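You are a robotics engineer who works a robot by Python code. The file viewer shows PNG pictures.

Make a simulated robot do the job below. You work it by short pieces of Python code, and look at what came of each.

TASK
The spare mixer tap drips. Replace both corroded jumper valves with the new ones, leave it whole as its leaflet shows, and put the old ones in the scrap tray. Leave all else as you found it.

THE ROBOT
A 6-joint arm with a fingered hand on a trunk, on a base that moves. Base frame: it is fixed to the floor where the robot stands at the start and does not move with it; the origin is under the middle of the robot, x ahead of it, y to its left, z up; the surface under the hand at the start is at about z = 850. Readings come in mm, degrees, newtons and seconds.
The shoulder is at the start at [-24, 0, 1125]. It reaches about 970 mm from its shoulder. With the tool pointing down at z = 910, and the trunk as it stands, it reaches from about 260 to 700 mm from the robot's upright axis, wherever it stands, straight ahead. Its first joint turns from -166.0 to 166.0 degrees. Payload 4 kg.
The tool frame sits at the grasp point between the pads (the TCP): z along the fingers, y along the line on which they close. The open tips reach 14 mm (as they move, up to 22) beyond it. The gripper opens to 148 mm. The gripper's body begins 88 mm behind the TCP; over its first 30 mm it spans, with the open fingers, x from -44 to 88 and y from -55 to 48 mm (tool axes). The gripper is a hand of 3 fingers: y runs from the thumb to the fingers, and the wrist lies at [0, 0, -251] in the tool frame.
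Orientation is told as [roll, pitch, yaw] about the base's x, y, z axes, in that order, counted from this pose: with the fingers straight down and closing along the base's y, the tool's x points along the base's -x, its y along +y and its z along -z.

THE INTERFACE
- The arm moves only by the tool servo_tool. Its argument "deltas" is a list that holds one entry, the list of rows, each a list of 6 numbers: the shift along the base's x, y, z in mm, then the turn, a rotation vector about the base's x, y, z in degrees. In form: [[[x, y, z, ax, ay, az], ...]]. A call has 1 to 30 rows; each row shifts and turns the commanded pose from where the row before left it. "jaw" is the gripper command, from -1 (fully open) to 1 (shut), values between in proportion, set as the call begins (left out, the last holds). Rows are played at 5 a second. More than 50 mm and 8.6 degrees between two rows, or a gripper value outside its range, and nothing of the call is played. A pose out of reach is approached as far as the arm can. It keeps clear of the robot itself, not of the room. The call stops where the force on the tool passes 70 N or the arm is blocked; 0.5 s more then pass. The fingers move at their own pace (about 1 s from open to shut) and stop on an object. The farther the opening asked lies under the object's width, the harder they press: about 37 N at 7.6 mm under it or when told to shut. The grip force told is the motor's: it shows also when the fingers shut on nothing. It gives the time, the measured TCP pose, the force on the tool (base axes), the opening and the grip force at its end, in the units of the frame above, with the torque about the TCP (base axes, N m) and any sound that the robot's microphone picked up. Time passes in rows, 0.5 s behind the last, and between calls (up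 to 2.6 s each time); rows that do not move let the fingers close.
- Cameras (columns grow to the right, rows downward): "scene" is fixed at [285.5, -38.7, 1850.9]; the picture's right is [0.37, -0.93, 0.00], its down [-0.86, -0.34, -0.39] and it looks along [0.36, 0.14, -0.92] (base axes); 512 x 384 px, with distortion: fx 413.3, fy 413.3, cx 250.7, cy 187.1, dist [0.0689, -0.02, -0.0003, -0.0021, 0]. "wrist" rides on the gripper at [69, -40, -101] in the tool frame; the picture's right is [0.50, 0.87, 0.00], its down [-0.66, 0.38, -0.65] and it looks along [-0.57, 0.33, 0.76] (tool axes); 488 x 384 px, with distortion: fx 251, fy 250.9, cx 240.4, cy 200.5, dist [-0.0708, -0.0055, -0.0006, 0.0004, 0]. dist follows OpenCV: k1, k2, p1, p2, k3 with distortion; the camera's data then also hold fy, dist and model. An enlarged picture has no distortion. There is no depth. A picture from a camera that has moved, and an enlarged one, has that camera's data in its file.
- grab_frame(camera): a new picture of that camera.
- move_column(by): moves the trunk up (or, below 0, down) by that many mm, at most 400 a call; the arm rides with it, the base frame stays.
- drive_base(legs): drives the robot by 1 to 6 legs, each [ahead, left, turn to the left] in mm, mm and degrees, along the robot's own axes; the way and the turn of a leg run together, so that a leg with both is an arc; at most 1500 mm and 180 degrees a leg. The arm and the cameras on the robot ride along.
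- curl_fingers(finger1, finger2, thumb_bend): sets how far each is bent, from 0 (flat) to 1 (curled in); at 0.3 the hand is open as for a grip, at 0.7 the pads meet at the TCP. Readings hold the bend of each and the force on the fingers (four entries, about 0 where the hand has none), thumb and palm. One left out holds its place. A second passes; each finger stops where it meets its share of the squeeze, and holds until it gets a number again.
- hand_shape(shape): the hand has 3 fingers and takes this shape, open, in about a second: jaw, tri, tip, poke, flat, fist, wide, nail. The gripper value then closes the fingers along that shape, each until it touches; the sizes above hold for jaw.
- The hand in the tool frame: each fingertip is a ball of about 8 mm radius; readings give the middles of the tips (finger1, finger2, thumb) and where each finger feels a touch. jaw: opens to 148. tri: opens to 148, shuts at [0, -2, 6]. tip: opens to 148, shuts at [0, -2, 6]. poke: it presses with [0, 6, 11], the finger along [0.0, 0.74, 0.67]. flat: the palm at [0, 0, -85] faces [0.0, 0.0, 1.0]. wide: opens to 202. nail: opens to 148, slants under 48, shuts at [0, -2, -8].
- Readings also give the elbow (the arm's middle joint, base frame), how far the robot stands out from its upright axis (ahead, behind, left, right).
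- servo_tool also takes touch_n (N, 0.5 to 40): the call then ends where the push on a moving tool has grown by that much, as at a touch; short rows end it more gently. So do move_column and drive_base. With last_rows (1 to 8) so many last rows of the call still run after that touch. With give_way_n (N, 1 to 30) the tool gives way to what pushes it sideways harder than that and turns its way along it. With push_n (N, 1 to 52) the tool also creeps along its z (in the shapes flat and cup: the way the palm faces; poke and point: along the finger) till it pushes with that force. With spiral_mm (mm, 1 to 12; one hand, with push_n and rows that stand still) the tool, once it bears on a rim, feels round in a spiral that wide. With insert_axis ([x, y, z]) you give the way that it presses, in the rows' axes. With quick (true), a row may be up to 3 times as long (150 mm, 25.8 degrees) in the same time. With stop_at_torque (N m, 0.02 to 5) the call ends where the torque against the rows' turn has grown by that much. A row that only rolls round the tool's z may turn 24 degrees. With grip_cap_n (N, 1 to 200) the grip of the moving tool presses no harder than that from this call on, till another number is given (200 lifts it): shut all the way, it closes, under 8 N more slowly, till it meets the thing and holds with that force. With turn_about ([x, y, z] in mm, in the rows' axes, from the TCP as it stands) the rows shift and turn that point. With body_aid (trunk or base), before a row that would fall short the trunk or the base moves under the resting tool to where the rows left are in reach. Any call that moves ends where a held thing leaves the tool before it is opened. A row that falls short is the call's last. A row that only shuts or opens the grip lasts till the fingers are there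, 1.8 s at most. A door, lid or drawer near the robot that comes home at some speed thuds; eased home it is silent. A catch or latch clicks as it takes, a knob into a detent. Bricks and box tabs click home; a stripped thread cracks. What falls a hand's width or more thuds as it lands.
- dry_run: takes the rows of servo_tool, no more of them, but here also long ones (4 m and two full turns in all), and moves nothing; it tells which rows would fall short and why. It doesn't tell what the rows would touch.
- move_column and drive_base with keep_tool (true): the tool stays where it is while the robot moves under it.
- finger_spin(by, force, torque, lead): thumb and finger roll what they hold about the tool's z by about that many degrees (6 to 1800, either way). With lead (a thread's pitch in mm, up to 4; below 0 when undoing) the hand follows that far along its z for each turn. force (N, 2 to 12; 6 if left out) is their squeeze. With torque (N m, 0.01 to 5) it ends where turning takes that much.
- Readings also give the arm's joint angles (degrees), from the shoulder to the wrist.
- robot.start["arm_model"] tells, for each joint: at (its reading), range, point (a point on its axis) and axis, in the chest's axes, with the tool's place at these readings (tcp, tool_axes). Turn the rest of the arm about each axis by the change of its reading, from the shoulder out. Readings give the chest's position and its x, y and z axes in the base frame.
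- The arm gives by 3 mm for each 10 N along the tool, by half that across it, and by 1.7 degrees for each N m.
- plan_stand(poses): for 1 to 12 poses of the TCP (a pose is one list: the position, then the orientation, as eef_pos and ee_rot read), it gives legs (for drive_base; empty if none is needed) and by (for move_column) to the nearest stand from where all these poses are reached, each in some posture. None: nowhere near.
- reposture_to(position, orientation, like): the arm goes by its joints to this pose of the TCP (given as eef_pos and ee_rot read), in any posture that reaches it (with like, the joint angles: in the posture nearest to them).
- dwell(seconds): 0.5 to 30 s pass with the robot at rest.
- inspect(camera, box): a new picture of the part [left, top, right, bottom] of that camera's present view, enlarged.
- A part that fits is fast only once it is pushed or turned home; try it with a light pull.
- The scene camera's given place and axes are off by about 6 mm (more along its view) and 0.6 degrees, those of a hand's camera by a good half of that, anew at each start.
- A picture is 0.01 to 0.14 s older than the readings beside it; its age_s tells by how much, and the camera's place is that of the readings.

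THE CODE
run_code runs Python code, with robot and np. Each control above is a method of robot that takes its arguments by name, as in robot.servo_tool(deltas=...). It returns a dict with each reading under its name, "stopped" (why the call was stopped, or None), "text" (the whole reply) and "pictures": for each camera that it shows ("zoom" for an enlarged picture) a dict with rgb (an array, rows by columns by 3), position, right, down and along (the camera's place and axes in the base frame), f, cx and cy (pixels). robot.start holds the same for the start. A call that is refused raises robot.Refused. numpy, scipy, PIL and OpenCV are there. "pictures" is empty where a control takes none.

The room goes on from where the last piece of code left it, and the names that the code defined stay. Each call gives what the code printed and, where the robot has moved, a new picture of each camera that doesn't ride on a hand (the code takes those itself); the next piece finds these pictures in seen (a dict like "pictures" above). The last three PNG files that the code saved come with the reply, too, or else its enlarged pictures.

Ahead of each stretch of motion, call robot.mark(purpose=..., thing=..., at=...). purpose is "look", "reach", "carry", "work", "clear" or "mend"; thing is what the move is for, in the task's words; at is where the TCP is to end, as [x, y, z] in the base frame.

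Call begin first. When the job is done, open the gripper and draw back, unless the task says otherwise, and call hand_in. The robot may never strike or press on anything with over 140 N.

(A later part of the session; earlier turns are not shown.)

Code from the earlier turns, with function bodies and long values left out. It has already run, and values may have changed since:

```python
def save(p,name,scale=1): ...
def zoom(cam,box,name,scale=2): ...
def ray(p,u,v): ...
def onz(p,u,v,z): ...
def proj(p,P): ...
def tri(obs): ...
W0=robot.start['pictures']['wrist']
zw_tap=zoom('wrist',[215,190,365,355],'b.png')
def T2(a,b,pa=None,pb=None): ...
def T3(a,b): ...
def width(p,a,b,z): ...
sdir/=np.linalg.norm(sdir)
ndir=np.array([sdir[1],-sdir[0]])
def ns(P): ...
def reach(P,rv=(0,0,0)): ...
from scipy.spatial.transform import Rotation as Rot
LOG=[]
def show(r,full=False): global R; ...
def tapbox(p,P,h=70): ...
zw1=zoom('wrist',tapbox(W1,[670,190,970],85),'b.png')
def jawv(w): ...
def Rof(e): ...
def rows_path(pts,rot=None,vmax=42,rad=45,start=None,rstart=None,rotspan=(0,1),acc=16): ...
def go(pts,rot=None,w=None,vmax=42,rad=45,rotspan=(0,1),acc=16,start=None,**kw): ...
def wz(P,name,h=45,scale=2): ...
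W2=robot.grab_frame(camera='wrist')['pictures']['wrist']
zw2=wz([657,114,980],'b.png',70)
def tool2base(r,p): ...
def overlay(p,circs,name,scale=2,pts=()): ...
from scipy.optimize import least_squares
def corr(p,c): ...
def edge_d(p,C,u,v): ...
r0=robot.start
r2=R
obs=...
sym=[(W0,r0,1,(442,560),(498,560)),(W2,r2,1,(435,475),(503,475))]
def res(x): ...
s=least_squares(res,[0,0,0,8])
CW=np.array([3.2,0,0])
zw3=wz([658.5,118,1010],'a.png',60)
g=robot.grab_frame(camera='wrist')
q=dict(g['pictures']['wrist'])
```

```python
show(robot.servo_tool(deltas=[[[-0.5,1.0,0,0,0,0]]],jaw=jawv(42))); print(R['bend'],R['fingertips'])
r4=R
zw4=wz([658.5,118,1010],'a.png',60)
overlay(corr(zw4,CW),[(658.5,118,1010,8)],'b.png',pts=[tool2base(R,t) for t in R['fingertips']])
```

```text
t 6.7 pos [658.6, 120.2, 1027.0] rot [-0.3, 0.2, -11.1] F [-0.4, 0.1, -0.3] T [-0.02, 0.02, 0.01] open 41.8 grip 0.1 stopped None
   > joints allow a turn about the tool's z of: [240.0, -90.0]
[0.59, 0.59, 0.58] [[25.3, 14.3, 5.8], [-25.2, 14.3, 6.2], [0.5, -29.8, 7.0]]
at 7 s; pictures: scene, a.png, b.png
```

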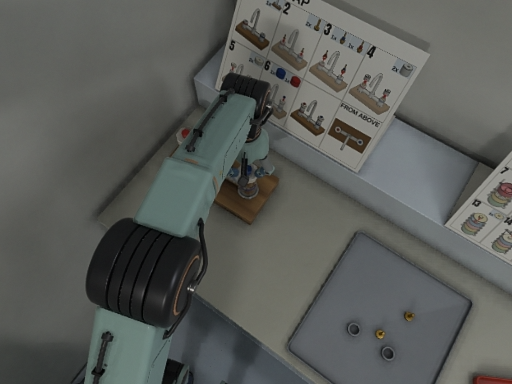

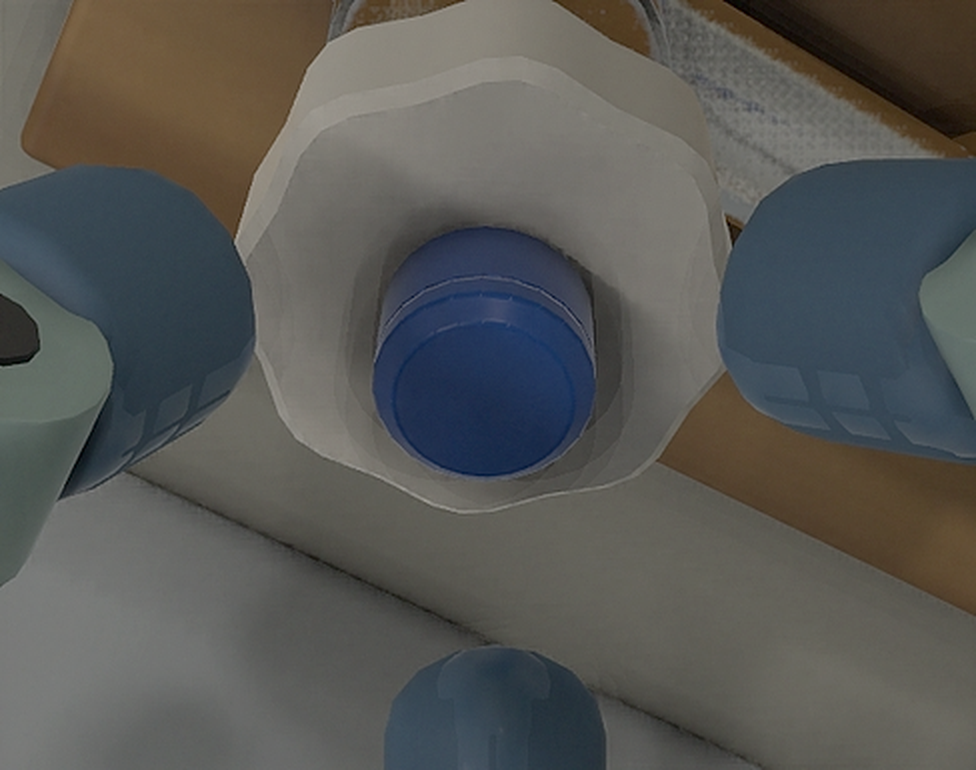

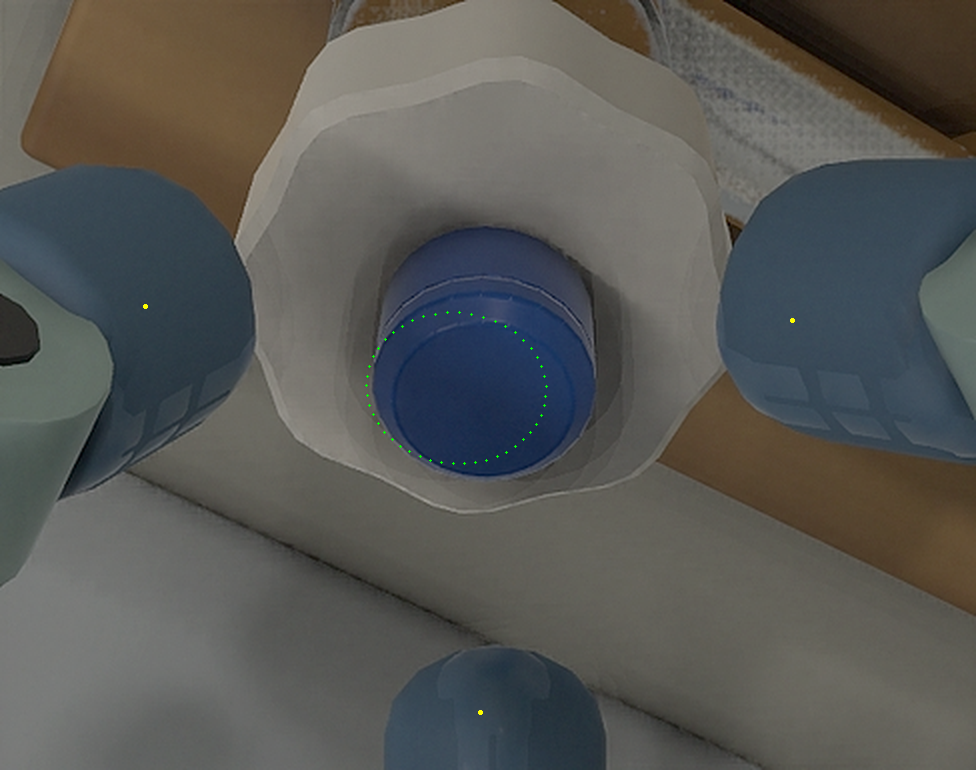

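```python
CW=np.array([1.8,0,0])
X,e=tri([(corr(zw_tap,CW),168,212),(corr(zw1,CW),167.5,190),(corr(zw2,CW),499/2,531/2),(corr(zw4,CW),484/2,398/2)]); print(X,e)
print(tri([(corr(zw2,CW),499/2,531/2),(corr(zw4,CW),484/2,398/2)]))
# board corner, seen in several pictures
print(tri([(corr(zw_tap,CW),161/2,222/2),(corr(zw1,CW),152/2,192/2),(corr(zw2,CW),121/2,375/2),(corr(zw4,CW),21/2,148/2)]))
def hz(p,u,v,C,rad):
    # height at which the ray meets the near side of a cylinder
    o,d=ray(corr(p,CW),u/2,v/2); w=o[:2]-C[:2]; a=d[:2]@d[:2]; b=w@d[:2]; c=w@w-rad*rad
    t=(-b-np.sqrt(max(b*b-a*c,0)))/a; return round(float(o[2]+t*d[2]),1)
print('button foot',hz(zw4,487,227,X,9.7),hz(zw2,498,411,X,9.7),hz(zw1,335,337,X,9.7),hz(zw_tap,336,387,X,9.7))
print('handle upper edge',hz(zw1,335,305,X,24),hz(zw_tap,336,362,X,24),'lower',hz(zw1,335,273,X,24),hz(zw_tap,336,331,X,24))
print('shroud foot',hz(zw1,335,214,X,20.5),hz(zw_tap,328,268,X,20.5),hz(zw2,498,188,X,20.5))
print('flange foot',hz(zw1,335,120,X,26),hz(zw_tap,324,171,X,26),hz(zw2,498,57,X,26))
```

```text
[ 659.9  118.  1009.8] [1.3, 0.8, 0.3, 1.6]
(array([665.2, 120.5, 999.8]), [0.6, 0.6])
(array([717.8,  54.8, 884.9]), [0.4, 0.4, 0.6, 0.7])
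button foot 995.0 996.2 997.3 999.3
handle upper edge 995.1 996.5 lower 979.1 981.3
shroud foot 943.0 945.1 942.1
flange foot 889.2 890.7 884.2
at 7 s; pictures: none, as the robot has not moved
```

```python
CMD={'p':np.array([658.7,120.0,1027.2]),'r':Rof([-0.1,0.2,-11.5])}
def servo(rows,**kw):
    r=show(robot.servo_tool(deltas=[[list(map(float,x)) for x in rows]],**kw))
    if r['stopped'] or any(k in kw for k in ('push_n','give_way_n','spiral_mm')) or 'short' in r['text']:
        resync()
    else:
        for x in rows:
            CMD['p']=CMD['p']+np.array(x[:3]); CMD['r']=Rot.from_rotvec(x[3:],degrees=True)*CMD['r']
    return r
def resync(): CMD['p']=np.array(R['eef_pos'],float); CMD['r']=Rof(R['ee_rot'])
def go(pts,rot=None,w=None,vmax=42,rad=45,rotspan=(0,1),acc=16,**kw):
    rows=rows_path(pts,rot,vmax,rad,start=CMD['p'],rstart=CMD['r'].as_euler('xyz',degrees=True),rotspan=rotspan,acc=acc)
    if w is not None: kw['jaw']=jawv(w)
    while rows:
        r=servo(rows[:30],**kw); rows=rows[30:]
        if r['stopped']: break
    return r
def circ(r=None):
    r=r or R; t=np.array(r['fingertips']); A=2*(t[1:,:2]-t[0,:2]); b=(t[1:,:2]**2).sum(1)-(t[0,:2]**2).sum()
    c=np.linalg.solve(A,b); d=2*(np.linalg.norm(t[0,:2]-c)-8)
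    B=tool2base(r,[*c,t[:,2].mean()])
    print('   tips',r['fingertips'],'bend',r['bend'],'ff',r['finger forces'],'centre(tool)',c,'dia %.1f'%d,'centre(base)',B); return B
Z=[0]*6
go([[659.6,119.0,1011.5]],rot=[0,0,-11],vmax=10)
servo([Z],jaw=1,grip_cap_n=12); circ()
z5=wz([659,119,1005],'a.png',60)
```

```text
t 7.5 pos [658.8, 121.1, 1011.5] rot [0.0, -0.2, -11.2] F [-0.8, -0.1, 0.0] T [-0.03, -0.01, 0.02] open 41.7 grip 0.0 stopped None
   > joints allow a turn about the tool's z of: [240.0, -90.0]
t 9.0 pos [658.9, 121.4, 1012.0] rot [0.0, -0.2, -11.2] F [-0.1, 0.7, 0.4] T [0.01, 0.01, 0.0] open 15.7 grip 8.0 stopped None
   > mean force: [0.13, 0.17, -0.07]
   > touch: [[7.3, 3.8, 7.2], [-8.9, 5.5, 7.0], [-1.2, -10.7, 7.0]]
   > joints allow a turn about the tool's z of: [240.0, -90.0]
   tips [[12.5, 6.4, 5.9], [-14.4, 8.1, 6.1], [-0.2, -16.5, 5.0]] bend [0.67, 0.66, 0.65] ff [6.8, 8.3, 0.1, 0.0, 7.1, 0.0] centre(tool) [-1.5 -0.8] dia 15.4 centre(base) [ 660.2  120.3 1006.3]
at 9 s; pictures: scene, a.png
```

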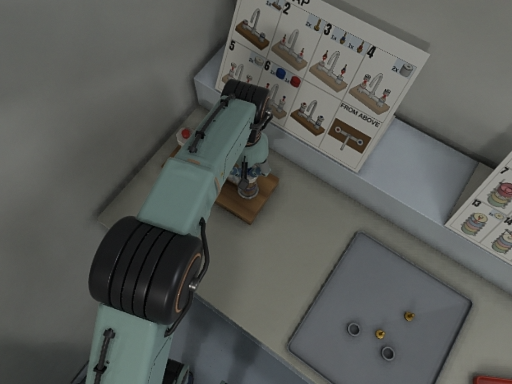

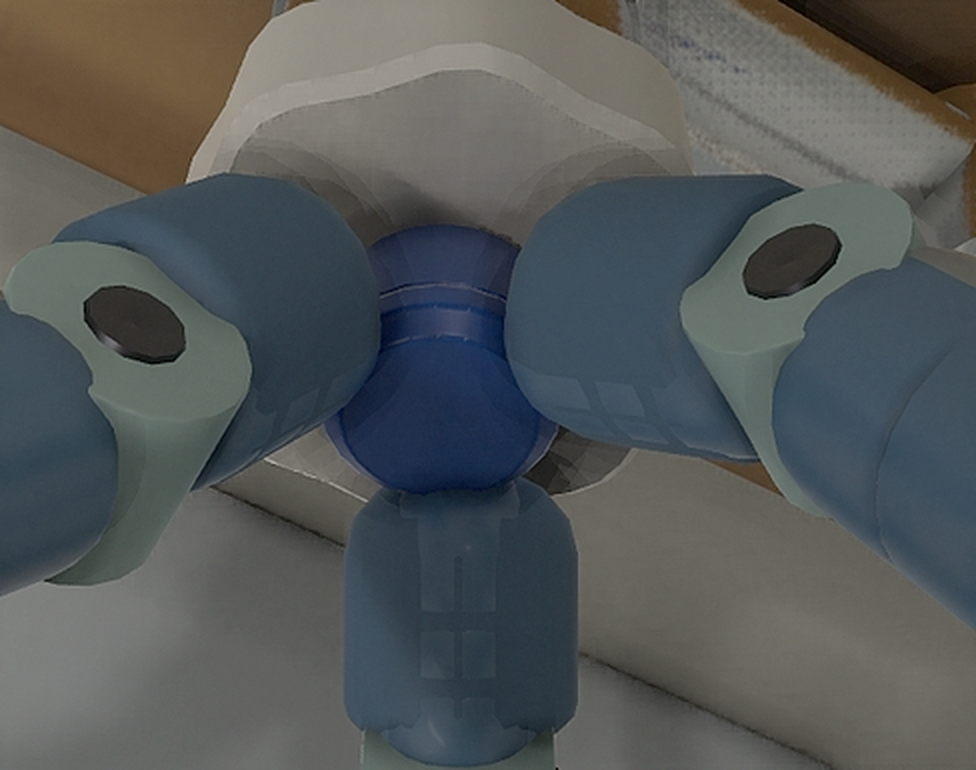

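```python
robot.mark(purpose='work',thing='cold button: try it with a light pull',at=[659.6,119,1015])
servo([[0,0,1,0,0,0]]*3+[Z,Z],touch_n=7); circ()
z6=wz([659,119,1005],'a.png',60)
```

```text
t 10.5 pos [659.7, 120.9, 1015.1] rot [0.0, -0.2, -11.2] F [0.0, 0.8, -0.9] T [-0.01, 0.0, 0.03] open 14.5 grip 4.7 stopped None
   > mean force: [-0.09, 0.92, -0.83]
   > touch: [[7.2, 4.4, 9.6], [-10.1, 4.6, 9.2], [-0.8, -11.3, 8.9]]
   > joints allow a turn about the tool's z of: [240.0, -90.0]
   tips [[12.5, 6.4, 5.9], [-13.8, 8.0, 6.3], [0.3, -15.8, 6.5]] bend [0.67, 0.65, 0.66] ff [3.4, 4.7, 0.0, 0.0, 3.7, 0.0] centre(tool) [-1.1 -0.6] dia 14.6 centre(base) [ 660.7  120.1 1008.9]
at 11 s; pictures: scene, a.png
```

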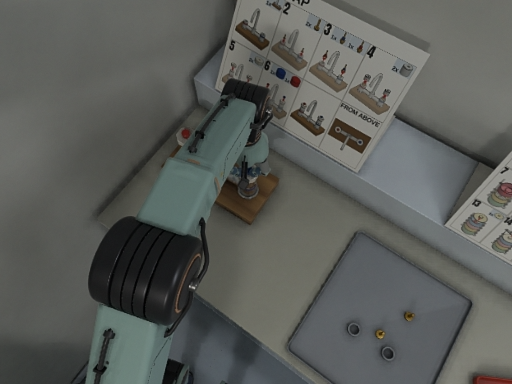

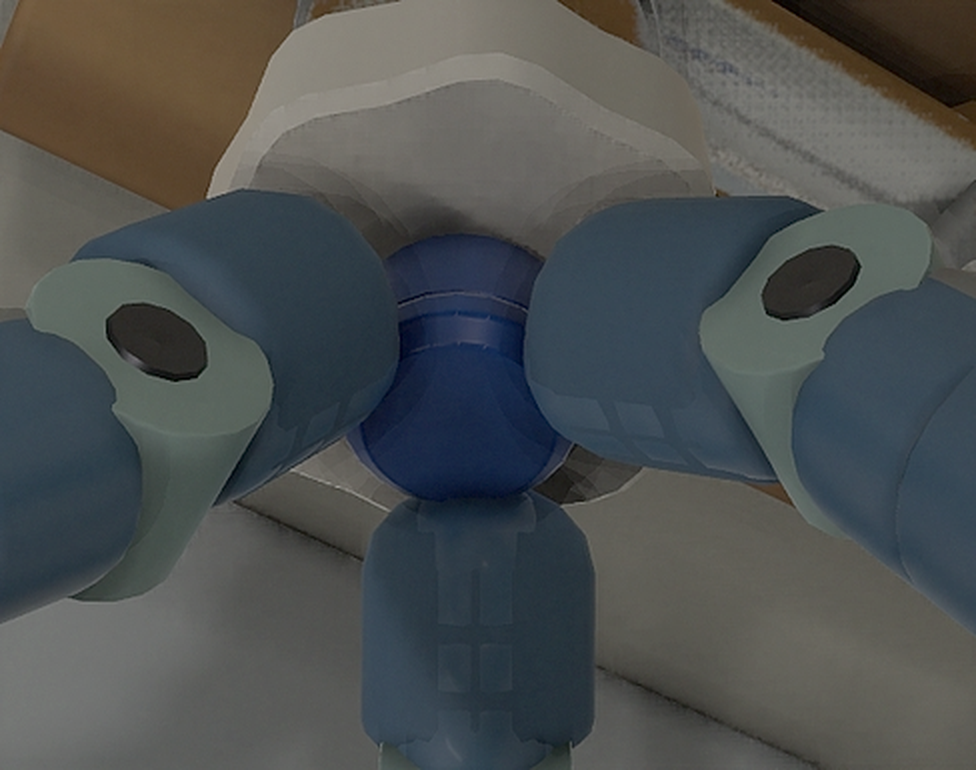

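```python
BC=np.array([660.4,120.2])
print('z5 foot/groove/edge/top',hz(z5,443,225,BC,9.7),hz(z5,443,287,BC,9.7),hz(z5,443,303,BC,9.7),hz(z5,443,337,BC,8))
print('z6',hz(z6,462,234,BC,9.7),hz(z6,462,294,BC,9.7),hz(z6,462,311,BC,9.7),hz(z6,462,343,BC,8))
print('zw4',hz(zw4,487,227,BC,9.7),hz(zw4,487,277,BC,9.7),hz(zw4,487,293,BC,9.7),hz(zw4,487,322,BC,8))
# bundle adjustment of the hand camera's mount
views=[zw_tap,zw1,zw2,zw4,z5,z6]
OB=[(0,'b',336,424),(1,'b',335,380),(2,'b',499,531),(3,'b',484,398),(4,'b',443,413),(5,'b',462,420),
    (0,'c',161,222),(1,'c',152,192),(2,'c',121,375),(3,'c',21,148),(0,'r',595,549),(1,'r',646,556)]
def res(x):
    c=x[:6]; pts=dict(b=x[6:9],c=x[9:12],r=np.r_[x[12:14],x[8]]); nz=x[14:].reshape(-1,6)
    out=list(c[:3]/3)+list(c[3:]/.3)+list((nz[:,:3]/.5).ravel())+list((nz[:,3:]/.15).ravel())
    for i,k,u,v in OB: out+=list((proj(corr(views[i],c+nz[i]),pts[k])*2-(u,v))/3)
    out+=list((pts['b'][:2]-BC)/.5)
    return out
s=least_squares(res,np.r_[np.zeros(6),660,120,1008,718,55,885,695,290,np.zeros(36)])
print(np.round(s.x[:14],2).tolist(),s.cost); C=np.linalg.inv(s.jac.T@s.jac); print(np.sqrt(np.diag(C))[:14])
```

```text
z5 foot/groove/edge/top 991.1 1001.2 1003.6 1005.9
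z6 992.2 1002.0 1004.6 1006.7
zw4 993.0 1002.4 1005.3 1007.3
[3.21, 0.73, 0.64, 0.14, 0.06, -0.04, 660.41, 120.11, 1007.65, 717.52, 56.0, 884.1, 694.62, 293.28] 5.572425477578884
[0.8 2.4 2.5 0.2 0.2 0.3 0.5 0.5 4.2 1.7 1.4 4.7 2.5 2.6]
at 11 s; pictures: none, as the robot has not moved
```

```python
CW=np.array([2.6,0.3,0.3])
robot.mark(purpose='mend',thing='cold button: grip lower',at=[660.4,120.2,1007.5])
servo([Z],jaw=jawv(27)); circ()
if np.hypot(*R['fingertips'][0][:2])>19:
    d=np.array([660.4,120.2,1007.5])-R['eef_pos']; d[:2]*=0.7
    servo([[*(d/2),0,0,0]]*2,touch_n=3); circ()
    servo([Z],jaw=1,grip_cap_n=16); circ()
z7=wz([659,119,1002],'a.png',60)
```

```text
t 11.6 pos [659.7, 120.5, 1015.2] rot [0.0, -0.2, -11.2] F [-0.2, -0.4, 0.3] T [-0.01, -0.03, -0.02] open 28.2 grip 0.0 stopped None
   > mean force: [-0.17, 0.63, -0.07]
   > joints allow a turn about the tool's z of: [240.0, -90.0]
   tips [[18.1, 10.6, 6.2], [-19.6, 10.9, 6.0], [-0.1, -21.3, 6.5]] bend [0.63, 0.62, 0.62] ff [0.1, 0.0, 0.1, 0.0, 0.0, 0.0] centre(tool) [-0.8  0.3] dia 27.1 centre(base) [ 660.6  120.6 1009. ]
t 12.5 pos [660.6, 120.3, 1009.2] rot [0.0, -0.2, -11.2] F [-0.7, 0.3, 1.5] T [-0.02, 0.01, 0.05] open 27.8 grip 0.0 stopped None
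   > touch: [[17.1, 10.1, 14.8], -, [-0.8, -24.7, 14.9]]
   > joints allow a turn about the tool's z of: [240.0, -90.0]
   tips [[18.5, 9.6, 6.0], [-19.6, 10.9, 6.0], [-0.1, -21.3, 6.5]] bend [0.63, 0.63, 0.62] ff [1.6, 0.1, 0.0, 0.0, 0.6, 0.1] centre(tool) [-0.9  0.2] dia 27.1 centre(base) [ 661.5  120.3 1003. ]
t 13.2 pos [660.7, 120.1, 1009.7] rot [0.0, -0.2, -11.2] F [-0.8, -0.1, 3.3] T [0.01, 0.02, -0.03] open 15.3 grip 2.9 stopped None
   > mean force: [-0.23, -0.14, 2.53]
   > touch: [[10.8, 5.8, 10.2], [-12.3, 6.4, 9.9], [0.3, -13.5, 9.7]]
   > joints allow a turn about the tool's z of: [240.0, -90.0]
   tips [[14.2, 8.0, 5.7], [-15.0, 9.3, 5.9], [0.3, -15.1, 5.9]] bend [0.66, 0.65, 0.66] ff [2.4, 2.3, 0.1, 0.1, 2.5, 0.0] centre(tool) [-0.7  1.3] dia 16.8 centre(base) [ 661.7  121.2 1003.9]
at 13 s; pictures: scene, a.png
```

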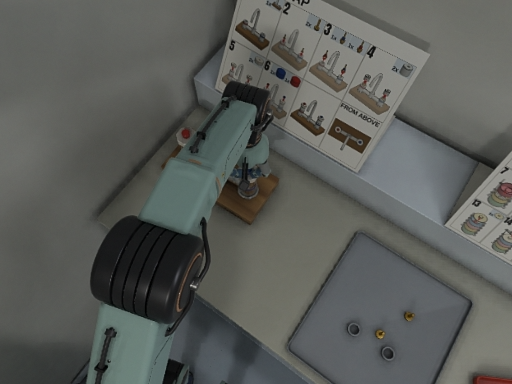

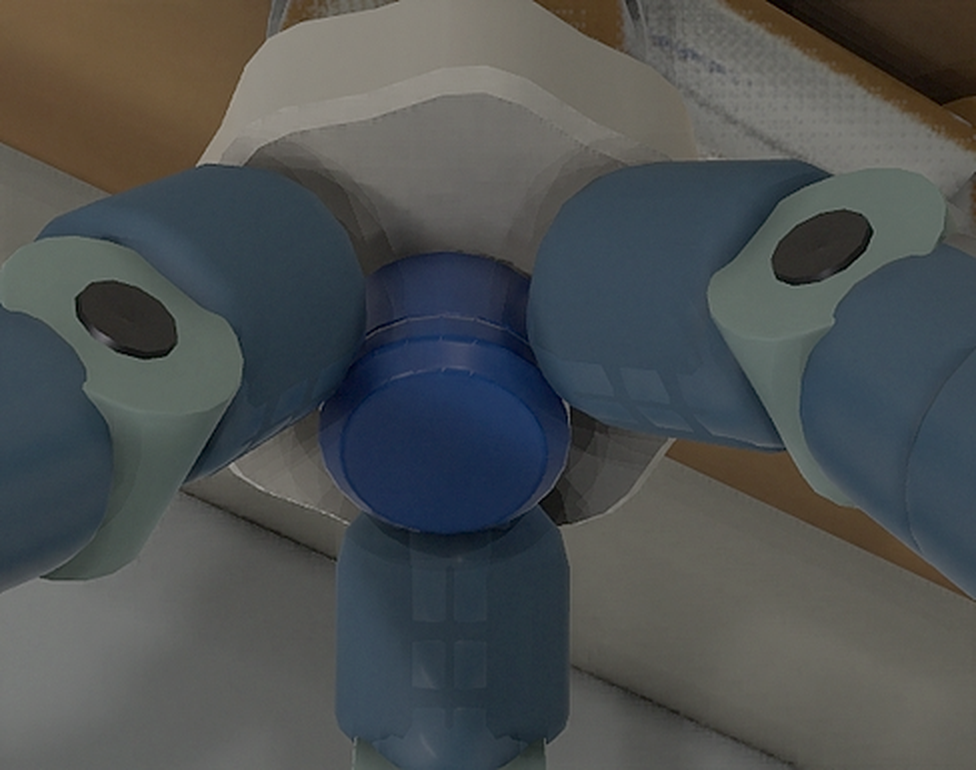

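```python
def show(r,full=False):
    global R
    R=r; LOG.append(r)
    if full: print(r['text']); return r
    print('t',r['time'],'pos',r['eef_pos'],'rot',r['ee_rot'],'F',r['ft_force'],'T',r['ft_torque'],'open',r['opening'],'grip',r['finger_force'],'stopped',r['stopped'])
    known=('time','eef_pos','ee_rot','ft_force','ft_torque','opening','finger_force','shape','bend','finger forces','fingertips','joint angles','elbow','trunk travel','robot x','stands out','chest','joints allow')
    for l in r['text'].split('\n'):
        if not l.startswith(known): print('   >',l)
    return r
robot.mark(purpose='work',thing='cold button: try it with a light pull',at=[660.7,120.2,1013])
servo([[0,0,1,0,0,0],Z,Z,Z],jaw=1); circ()
servo([[0,0,1,0,0,0]]*3+[Z,Z],touch_n=10); circ()
z8=wz([659,119,1002],'a.png',60)
```

```text
t 14.4 pos [660.6, 120.3, 1008.8] rot [-0.1, -0.1, -11.3] F [-3.0, -0.6, 0.0] T [-0.03, 0.02, -0.08] open 15.7 grip 16.1 stopped None
   > mean force: [-1.78, 0.22, 0.25]
   > touch: [[8.0, 3.5, 4.2], [-10.1, 5.8, 4.9], [-0.4, -9.8, 6.7]]
   tips [[11.3, 7.7, 5.0], [-14.1, 7.3, 5.2], [0.0, -14.5, 4.8]] bend [0.67, 0.66, 0.66] ff [12.5, 14.8, 0.1, 0.0, 15.6, 0.0] centre(tool) [-1.3  0.1] dia 13.4 centre(base) [ 661.9  120.2 1003.8]
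t 15.8 pos [660.7, 120.6, 1009.7] rot [0.0, -0.1, -11.2] F [-2.0, -0.8, -3.9] T [-0.03, 0.03, -0.04] open 15.8 grip 15.9 stopped None
   > mean force: [-2.68, -0.52, -3.75]
   > touch: [[8.8, 3.9, 5.1], [-9.7, 5.3, 6.0], [-0.3, -10.2, 5.3]]
   tips [[11.3, 7.7, 5.0], [-13.9, 8.2, 6.3], [0.0, -14.7, 5.7]] bend [0.67, 0.66, 0.66] ff [12.7, 14.2, 0.0, 0.0, 14.9, 0.1] centre(tool) [-1.5  0.1] dia 13.7 centre(base) [ 662.2  120.4 1004. ]
at 16 s; pictures: scene, a.png
```

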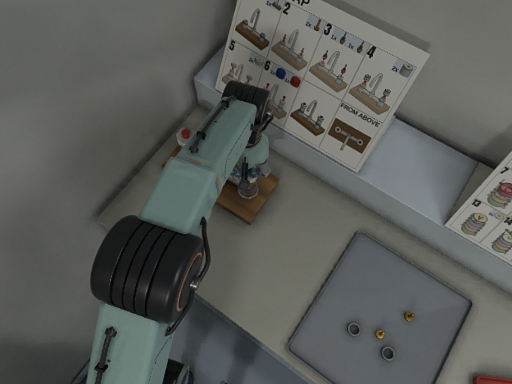

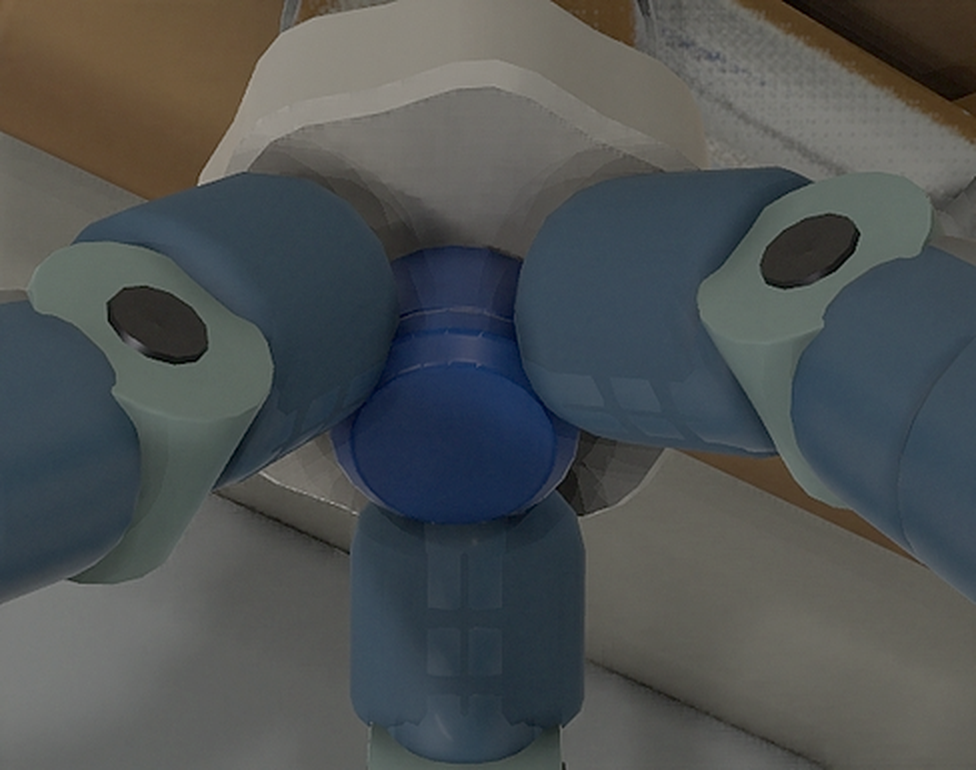

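```python
servo([[0.1,0,1,0,0,0]]*6+[Z,Z],touch_n=9); circ()
z9=wz([659,119,1002],'a.png',60)
```

```text
t 17.5 pos [660.2, 119.9, 1018.1] rot [0.0, -0.2, -11.2] F [-0.1, 0.0, -0.5] T [-0.01, 0.05, -0.03] open 16.1 grip 15.9 stopped None
   > mean force: [0.32, -0.03, 0.39]
   > touch: [[7.0, 4.4, 4.1], [-10.5, 5.1, 4.2], [-0.8, -9.6, 3.5]]
   > heard: pop
   tips [[10.5, 6.2, 5.3], [-14.8, 9.0, 5.1], [0.1, -13.9, 5.2]] bend [0.68, 0.66, 0.66] ff [13.0, 15.9, 0.0, 0.0, 14.7, 0.0] centre(tool) [-2.9  0.4] dia 13.3 centre(base) [ 663.2  119.7 1012.9]
at 18 s; pictures: scene, a.png
```

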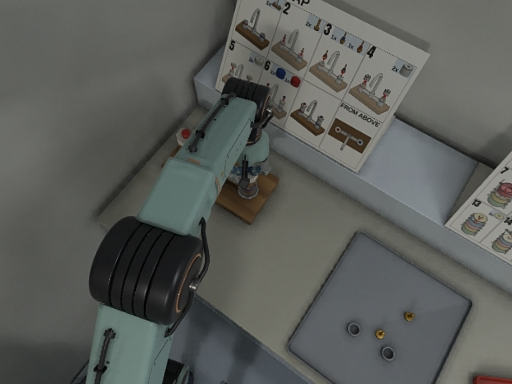

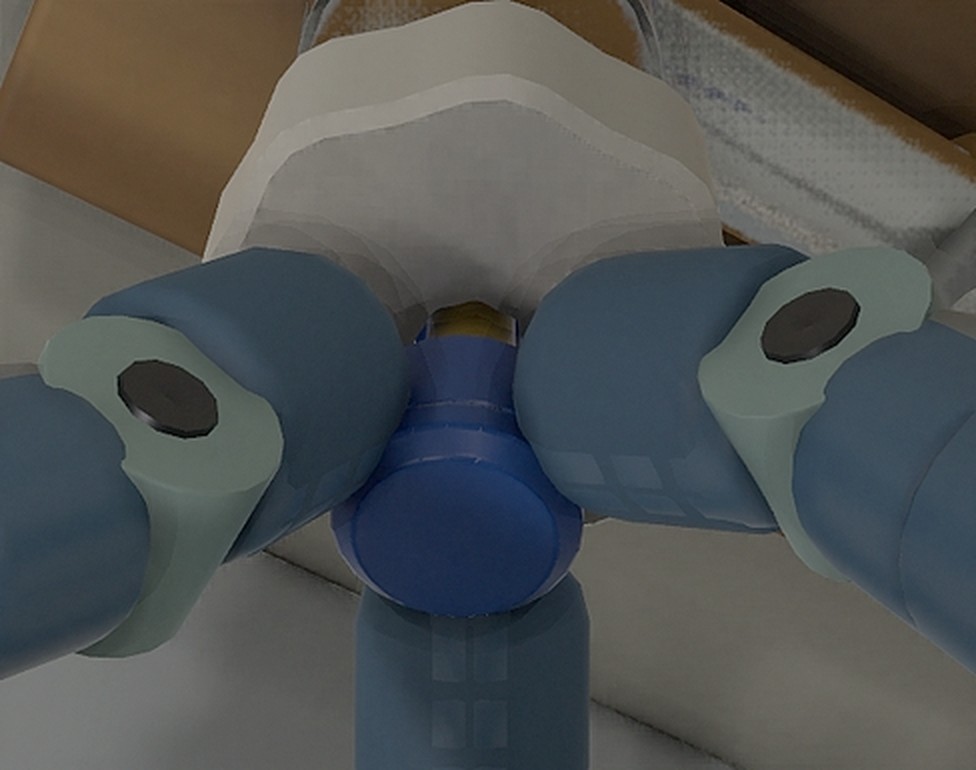

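```python
def NS(n,s): return n*ndir+s*sdir
REC={'b_button':dict(seat=[660.6,120.3,1008.8],pic=z8)}
pb=NS(610,130); print(pb)
robot.mark(purpose='carry',thing='cold button',at=[*pb,864])
go([[660.4,120,1045],[*pb,1020],[*pb,874]],rot=[0,0,-11],rad=60)
za=wz([*pb,860],'a.png',70)
servo([[0,0,-3,0,0,0]]*6,touch_n=2); circ()
zb=wz([*pb,860],'b.png',70)
```

```text
[623.  -28.4]
t 20.0 pos [623.7, -27.0, 874.6] rot [0.0, -0.1, -11.2] F [0.4, 0.0, -0.9] T [0.01, 0.0, -0.01] open 16.4 grip 15.9 stopped None
   > touch: [[6.8, 3.3, 2.8], [-9.7, 4.7, 3.3], [-0.8, -10.2, 4.0]]
t 21.5 pos [624.3, -27.7, 864.9] rot [0.0, -0.2, -11.2] F [-0.3, 0.0, 1.5] T [-0.04, -0.01, 0.02] open 15.9 grip 16.9 stopped stopped in row 5: the force on the tool changed by as much as was asked; the commanded pose now lies on the row's line, as far along as the tool got
   > touch: [[6.8, 4.3, 4.3], [-10.1, 5.0, 4.0], [-0.7, -10.0, 5.9]]
   > stopped in row 5: the force on the tool changed by as much as was asked; the commanded pose now lies on the row's line, as far along as the tool got
   tips [[12.1, 6.8, 5.0], [-14.8, 9.0, 5.1], [0.1, -13.9, 5.2]] bend [0.68, 0.66, 0.66] ff [11.7, 16.9, 0.0, 0.1, 16.1, 0.1] centre(tool) [-1.9  1.1] dia 14.3 centre(base) [626.4 -27.  859.8]
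at 22 s; pictures: scene, a.png, b.png
```

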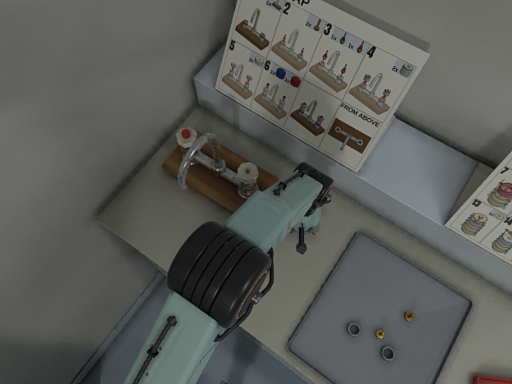

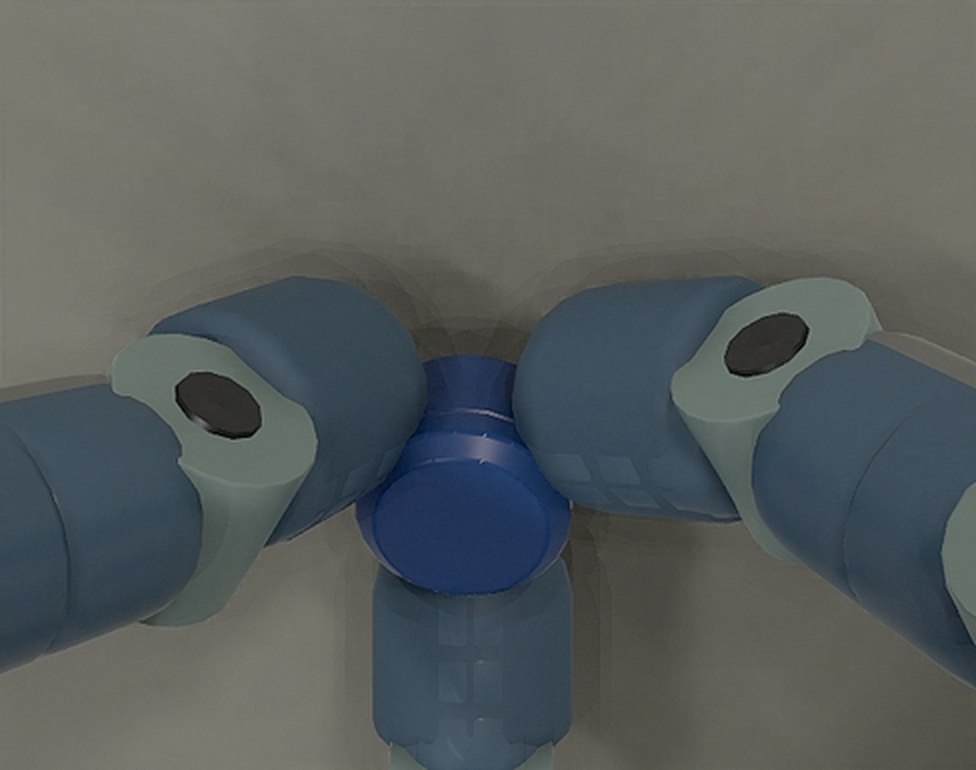

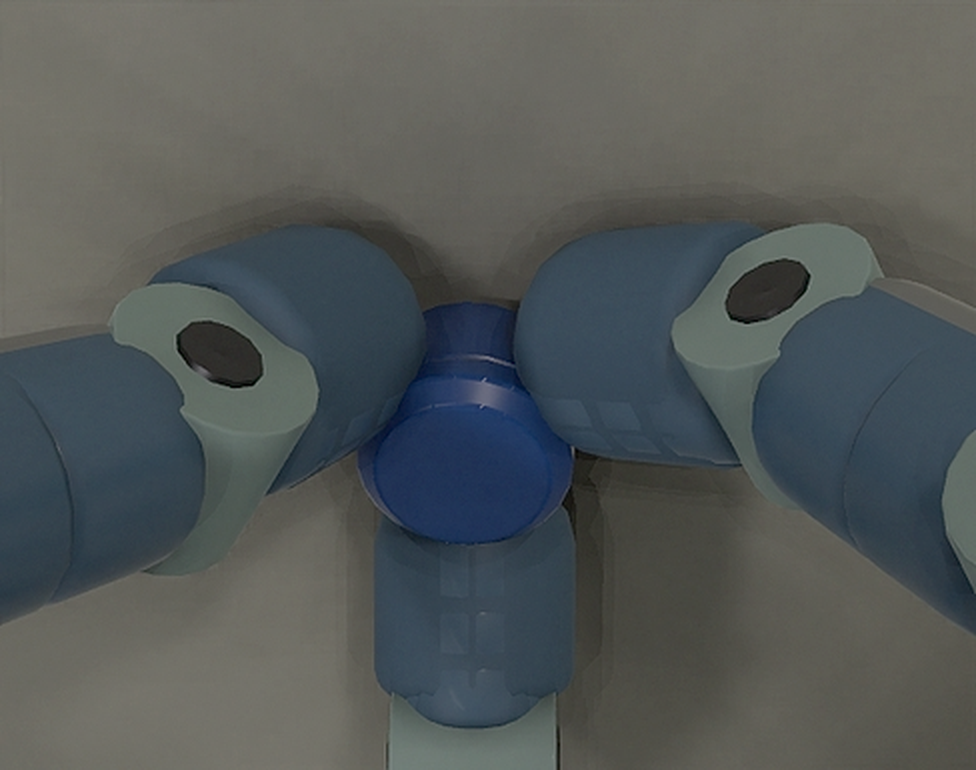

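```python
def servo(rows,**kw):
    r=show(robot.servo_tool(deltas=[[list(map(float,x)) for x in rows]],**kw))
    rows=np.array(rows,float)
    if any(k in kw for k in ('give_way_n','spiral_mm')) or 'fell short' in r['text']:
        resync()
    elif r['stopped']:
        P=CMD['p']+np.r_[[np.zeros(3)],np.cumsum(rows[:,:3],0)]; m=np.array(r['eef_pos'])-OFF
        T=np.linspace(0,len(rows),len(rows)*20+1); Q=np.stack([np.interp(T,np.arange(len(P)),P[:,j]) for j in range(3)],1)
        CMD['p']=Q[np.argmin(np.linalg.norm(Q-m,axis=1))]
        if np.abs(rows[:,3:]).max()>0.3: CMD['r']=Rof(r['ee_rot'])
    else:
        for x in rows:
            CMD['p']=CMD['p']+x[:3]; CMD['r']=Rot.from_rotvec(x[3:],degrees=True)*CMD['r']
        if 'push_n' in kw: CMD['p'][2]=r['eef_pos'][2]
    return r
OFF=np.zeros(3)
CMD['p']=np.array([623.8,-27.5,864.9]); CMD['r']=Rof([0,-0.15,-11.2])
REC['b_button']['park']=R['eef_pos']
robot.mark(purpose='clear',thing='cold button',at=[624,-27,885])
servo([[0,0,0.5,0,0,0]],jaw=jawv(32)); circ()
REC['b_button']['parkpic']=wz([*pb,860],'a.png',60)
BAX=np.array([661.3,120.2])
robot.mark(purpose='reach',thing='cold handle',at=[*BAX,992])
go([[624,-25,960],[645,60,1045],[*BAX,1045],[*BAX,1020]],rot=[0,0,-11],w=66,rad=60); circ()
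zh1=wz([*BAX,990],'b.png',60)
```

```text
t 22.5 pos [623.7, -26.5, 864.6] rot [0.0, -0.2, -11.2] F [0.7, 0.1, 0.2] T [0.0, 0.01, -0.01] open 33.4 grip 0.1 stopped None
   > touch: [[18.0, 11.5, 15.1], -, -]
   tips [[20.0, 10.5, 6.4], [-20.8, 11.9, 6.9], [0.3, -24.0, 5.5]] bend [0.62, 0.61, 0.61] ff [0.3, 0.1, 0.1, 0.1, 0.0, 0.0] centre(tool) [-0.8 -0.5] dia 31.1 centre(base) [624.4 -27.1 858.3]
t 25.0 pos [661.4, 120.6, 1018.6] rot [0.1, 0.3, -10.7] F [-0.6, -0.2, -0.8] T [0.0, -0.01, 0.02] open 66.4 grip 0.0 stopped None
   tips [[35.5, 20.2, 5.7], [-35.1, 20.3, 5.9], [-0.2, -40.1, 5.8]] bend [0.52, 0.53, 0.52] ff [0.0, 0.0, 0.0, 0.0, 0.1, 0.0] centre(tool) [0.2 0.4] dia 65.0 centre(base) [ 661.3  121.  1012.8]
at 25 s; pictures: scene, a.png, b.png
```

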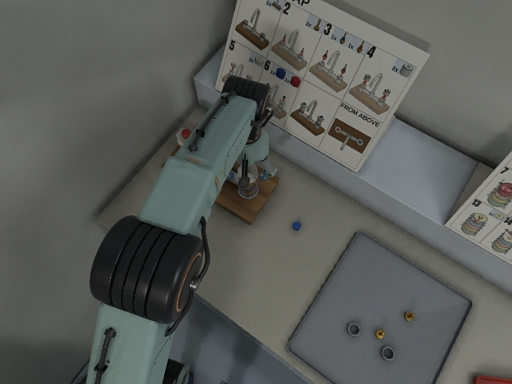

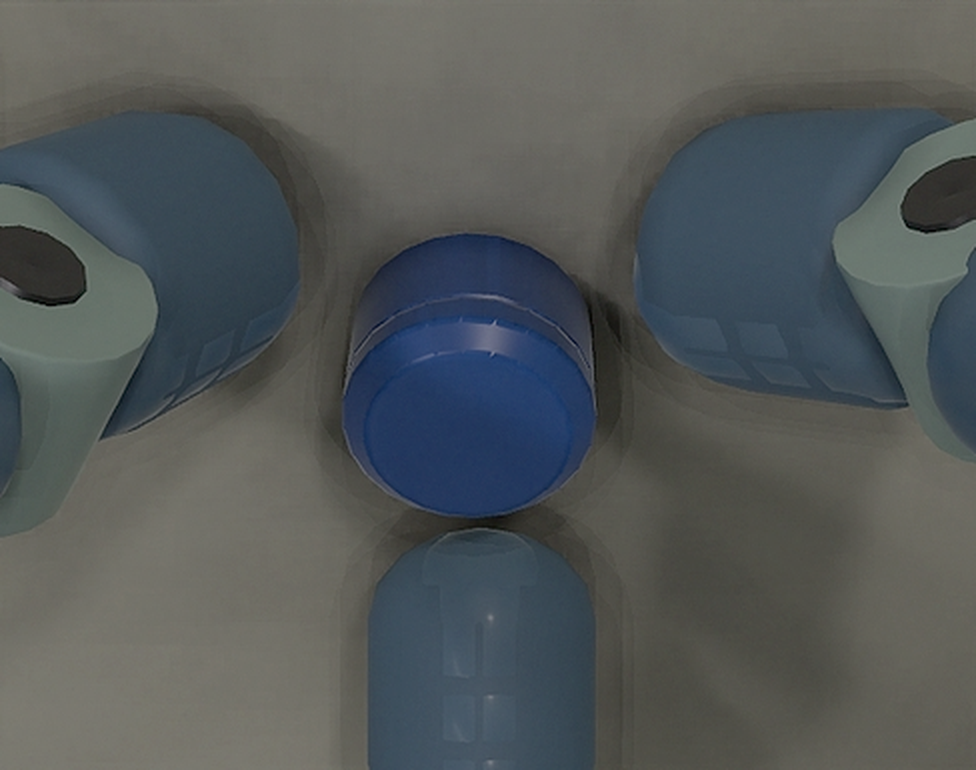

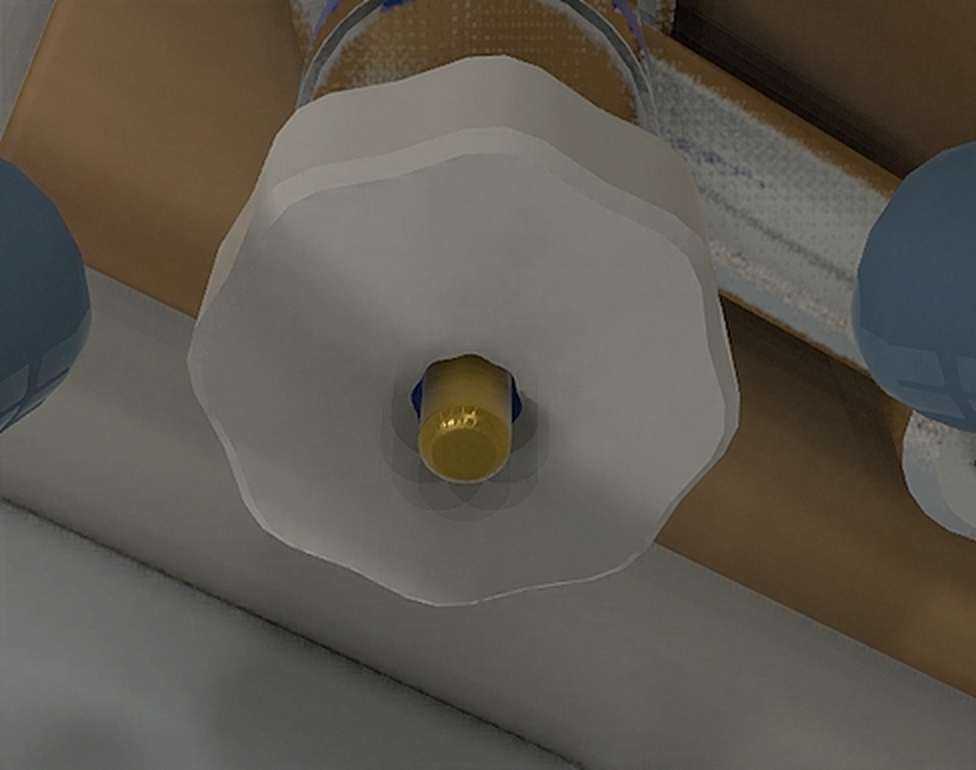

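```python
go([[*BAX,992]],rot=[0,0,-11],vmax=16)
servo([Z,Z,Z],jaw=1,grip_cap_n=12); circ()
REC['b_handle']=dict(seat=R['eef_pos'],rot=R['ee_rot'],pic=wz([*BAX,990],'a.png',70),r=R)
robot.mark(purpose='work',thing='cold handle: draw it off the spindle',at=[*BAX,1004])
servo([[0,0,2,0,0,0]]*6,touch_n=14); circ()
zh2=wz([*BAX,1000],'b.png',70)
```

```text
t 26.0 pos [660.5, 122.1, 991.2] rot [0.2, 0.3, -10.7] F [0.3, -1.4, -0.8] T [0.01, -0.01, 0.02] open 66.4 grip 0.1 stopped None
t 28.0 pos [660.3, 121.9, 991.2] rot [0.2, 0.3, -10.7] F [-0.2, -0.8, -0.1] T [-0.05, -0.01, -0.01] open 45.5 grip 12.0 stopped None
   > mean force: [-0.13, -0.22, 0.11]
   > touch: [[19.7, 11.7, 4.6], [-22.6, 12.3, 5.6], [-0.1, -25.0, 6.6]]
   tips [[25.0, 15.1, 4.6], [-27.2, 15.9, 6.0], [-0.1, -29.4, 6.1]] bend [0.59, 0.58, 0.58] ff [9.2, 10.4, 0.1, 0.1, 11.0, 0.0] centre(tool) [-1.3  0.6] dia 44.1 centre(base) [661.7 122.3 985.6]
t 29.6 pos [661.7, 120.1, 1001.6] rot [0.2, 0.3, -10.7] F [-1.5, 1.4, -1.8] T [0.01, -0.01, 0.0] open 45.5 grip 12.3 stopped None
   > touch: [[20.0, 11.6, 5.3], [-22.2, 11.2, 5.9], [-0.4, -25.0, 6.0]]
   tips [[25.0, 15.1, 4.6], [-27.2, 15.9, 6.0], [-0.1, -29.4, 6.1]] bend [0.59, 0.58, 0.58] ff [9.8, 10.3, 0.1, 0.0, 10.9, 0.0] centre(tool) [-1.3  0.6] dia 44.1 centre(base) [663.1 120.5 996. ]
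at 30 s; pictures: scene, a.png, b.png
```

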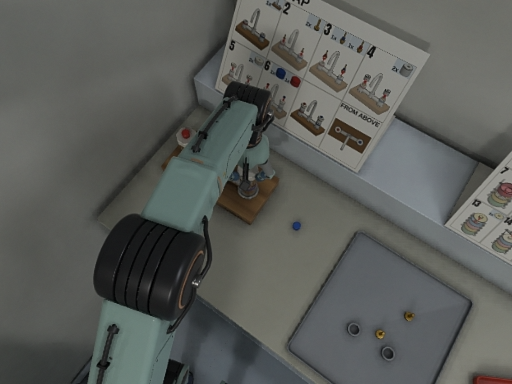

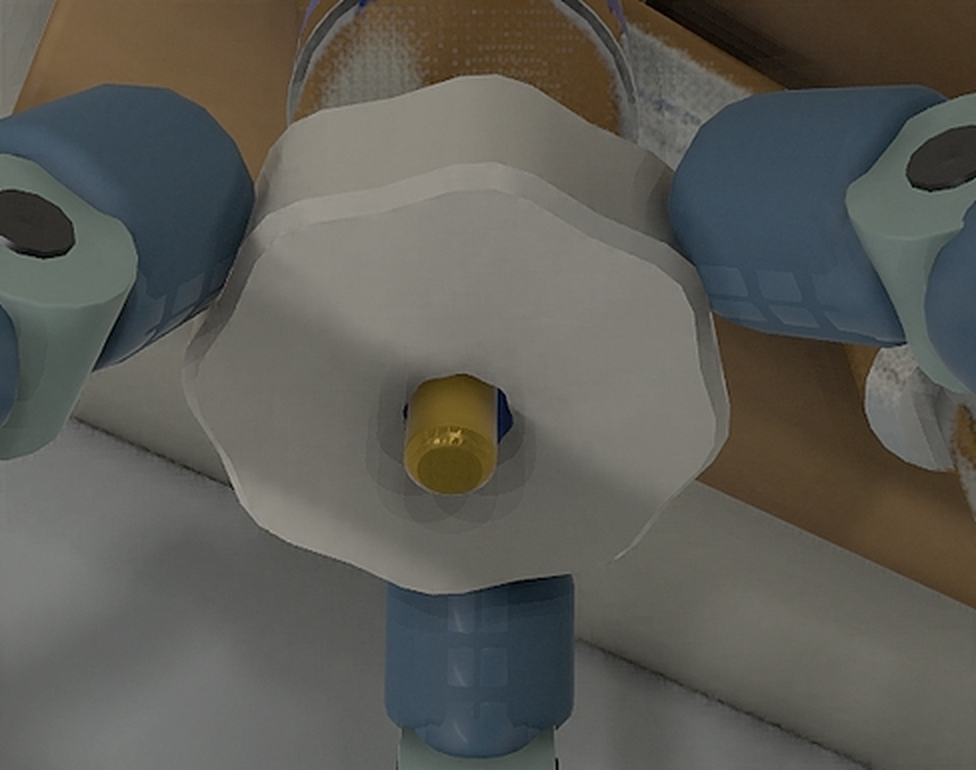

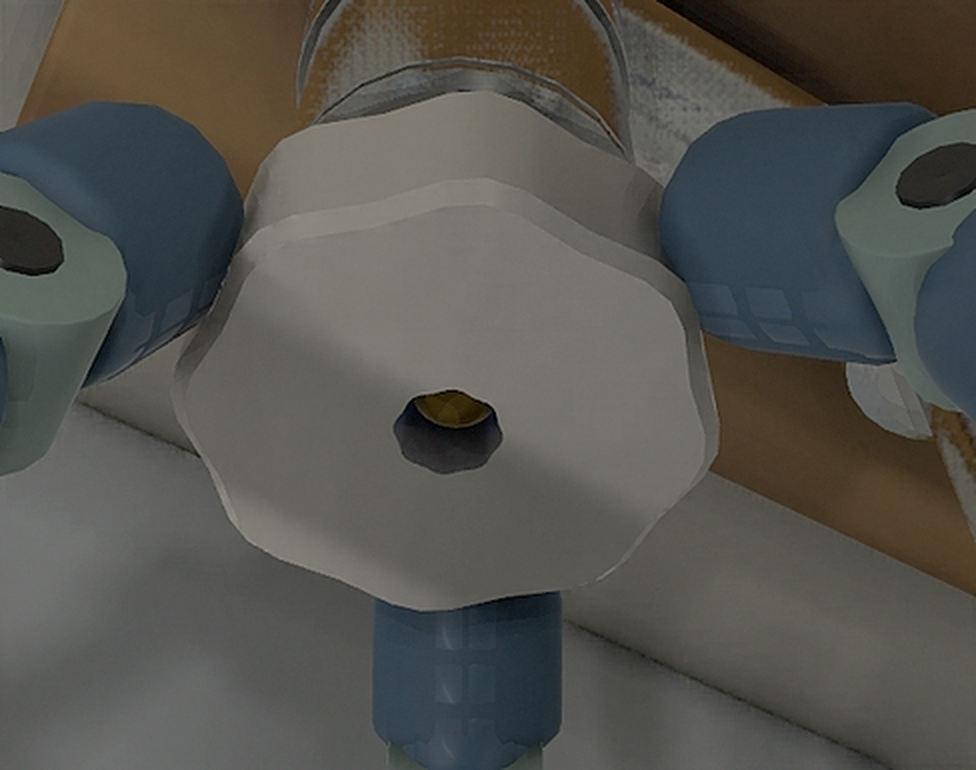

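```python
ph=NS(525,130)
robot.mark(purpose='carry',thing='cold handle',at=[*ph,865])
go([[*CMD['p'][:2],1055],[*ph,1010],[*ph,872]],rot=[0,0,-11],rad=40)
servo([[0,0,-2.5,0,0,0]]*5,touch_n=2); circ()
REC['b_handle']['park']=R['eef_pos']
za=wz([*ph,865],'a.png',70)
zsb=zoom('scene',[215,140,285,205],'b.png')
```

```text
t 32.3 pos [539.5, -6.9, 870.9] rot [-0.1, 0.1, -10.6] F [-0.4, -0.5, -0.1] T [0.0, -0.05, -0.01] open 45.3 grip 12.2 stopped None
   > touch: [[19.6, 11.4, 4.5], [-22.0, 12.0, 5.3], [-0.8, -24.3, 5.7]]
t 33.5 pos [539.6, -6.2, 866.2] rot [-0.1, 0.0, -10.6] F [-0.9, 0.0, 0.8] T [0.02, -0.05, 0.02] open 45.7 grip 12.0 stopped stopped in row 4: the force on the tool changed by as much as was asked; the commanded pose now lies on the row's line, as far along as the tool got
   > touch: [[20.1, 12.3, 4.7], [-21.2, 11.8, 4.8], [-0.5, -24.5, 6.0]]
   > stopped in row 4: the force on the tool changed by as much as was asked; the commanded pose now lies on the row's line, as far along as the tool got
   tips [[24.8, 13.3, 4.8], [-25.3, 14.8, 4.3], [-0.1, -29.4, 6.1]] bend [0.59, 0.58, 0.58] ff [8.8, 11.6, 0.0, 0.0, 12.2, 0.1] centre(tool) [-0.7 -0.4] dia 41.9 centre(base) [540.2  -6.8 861.1]
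at 34 s; pictures: scene, a.png, b.png
```

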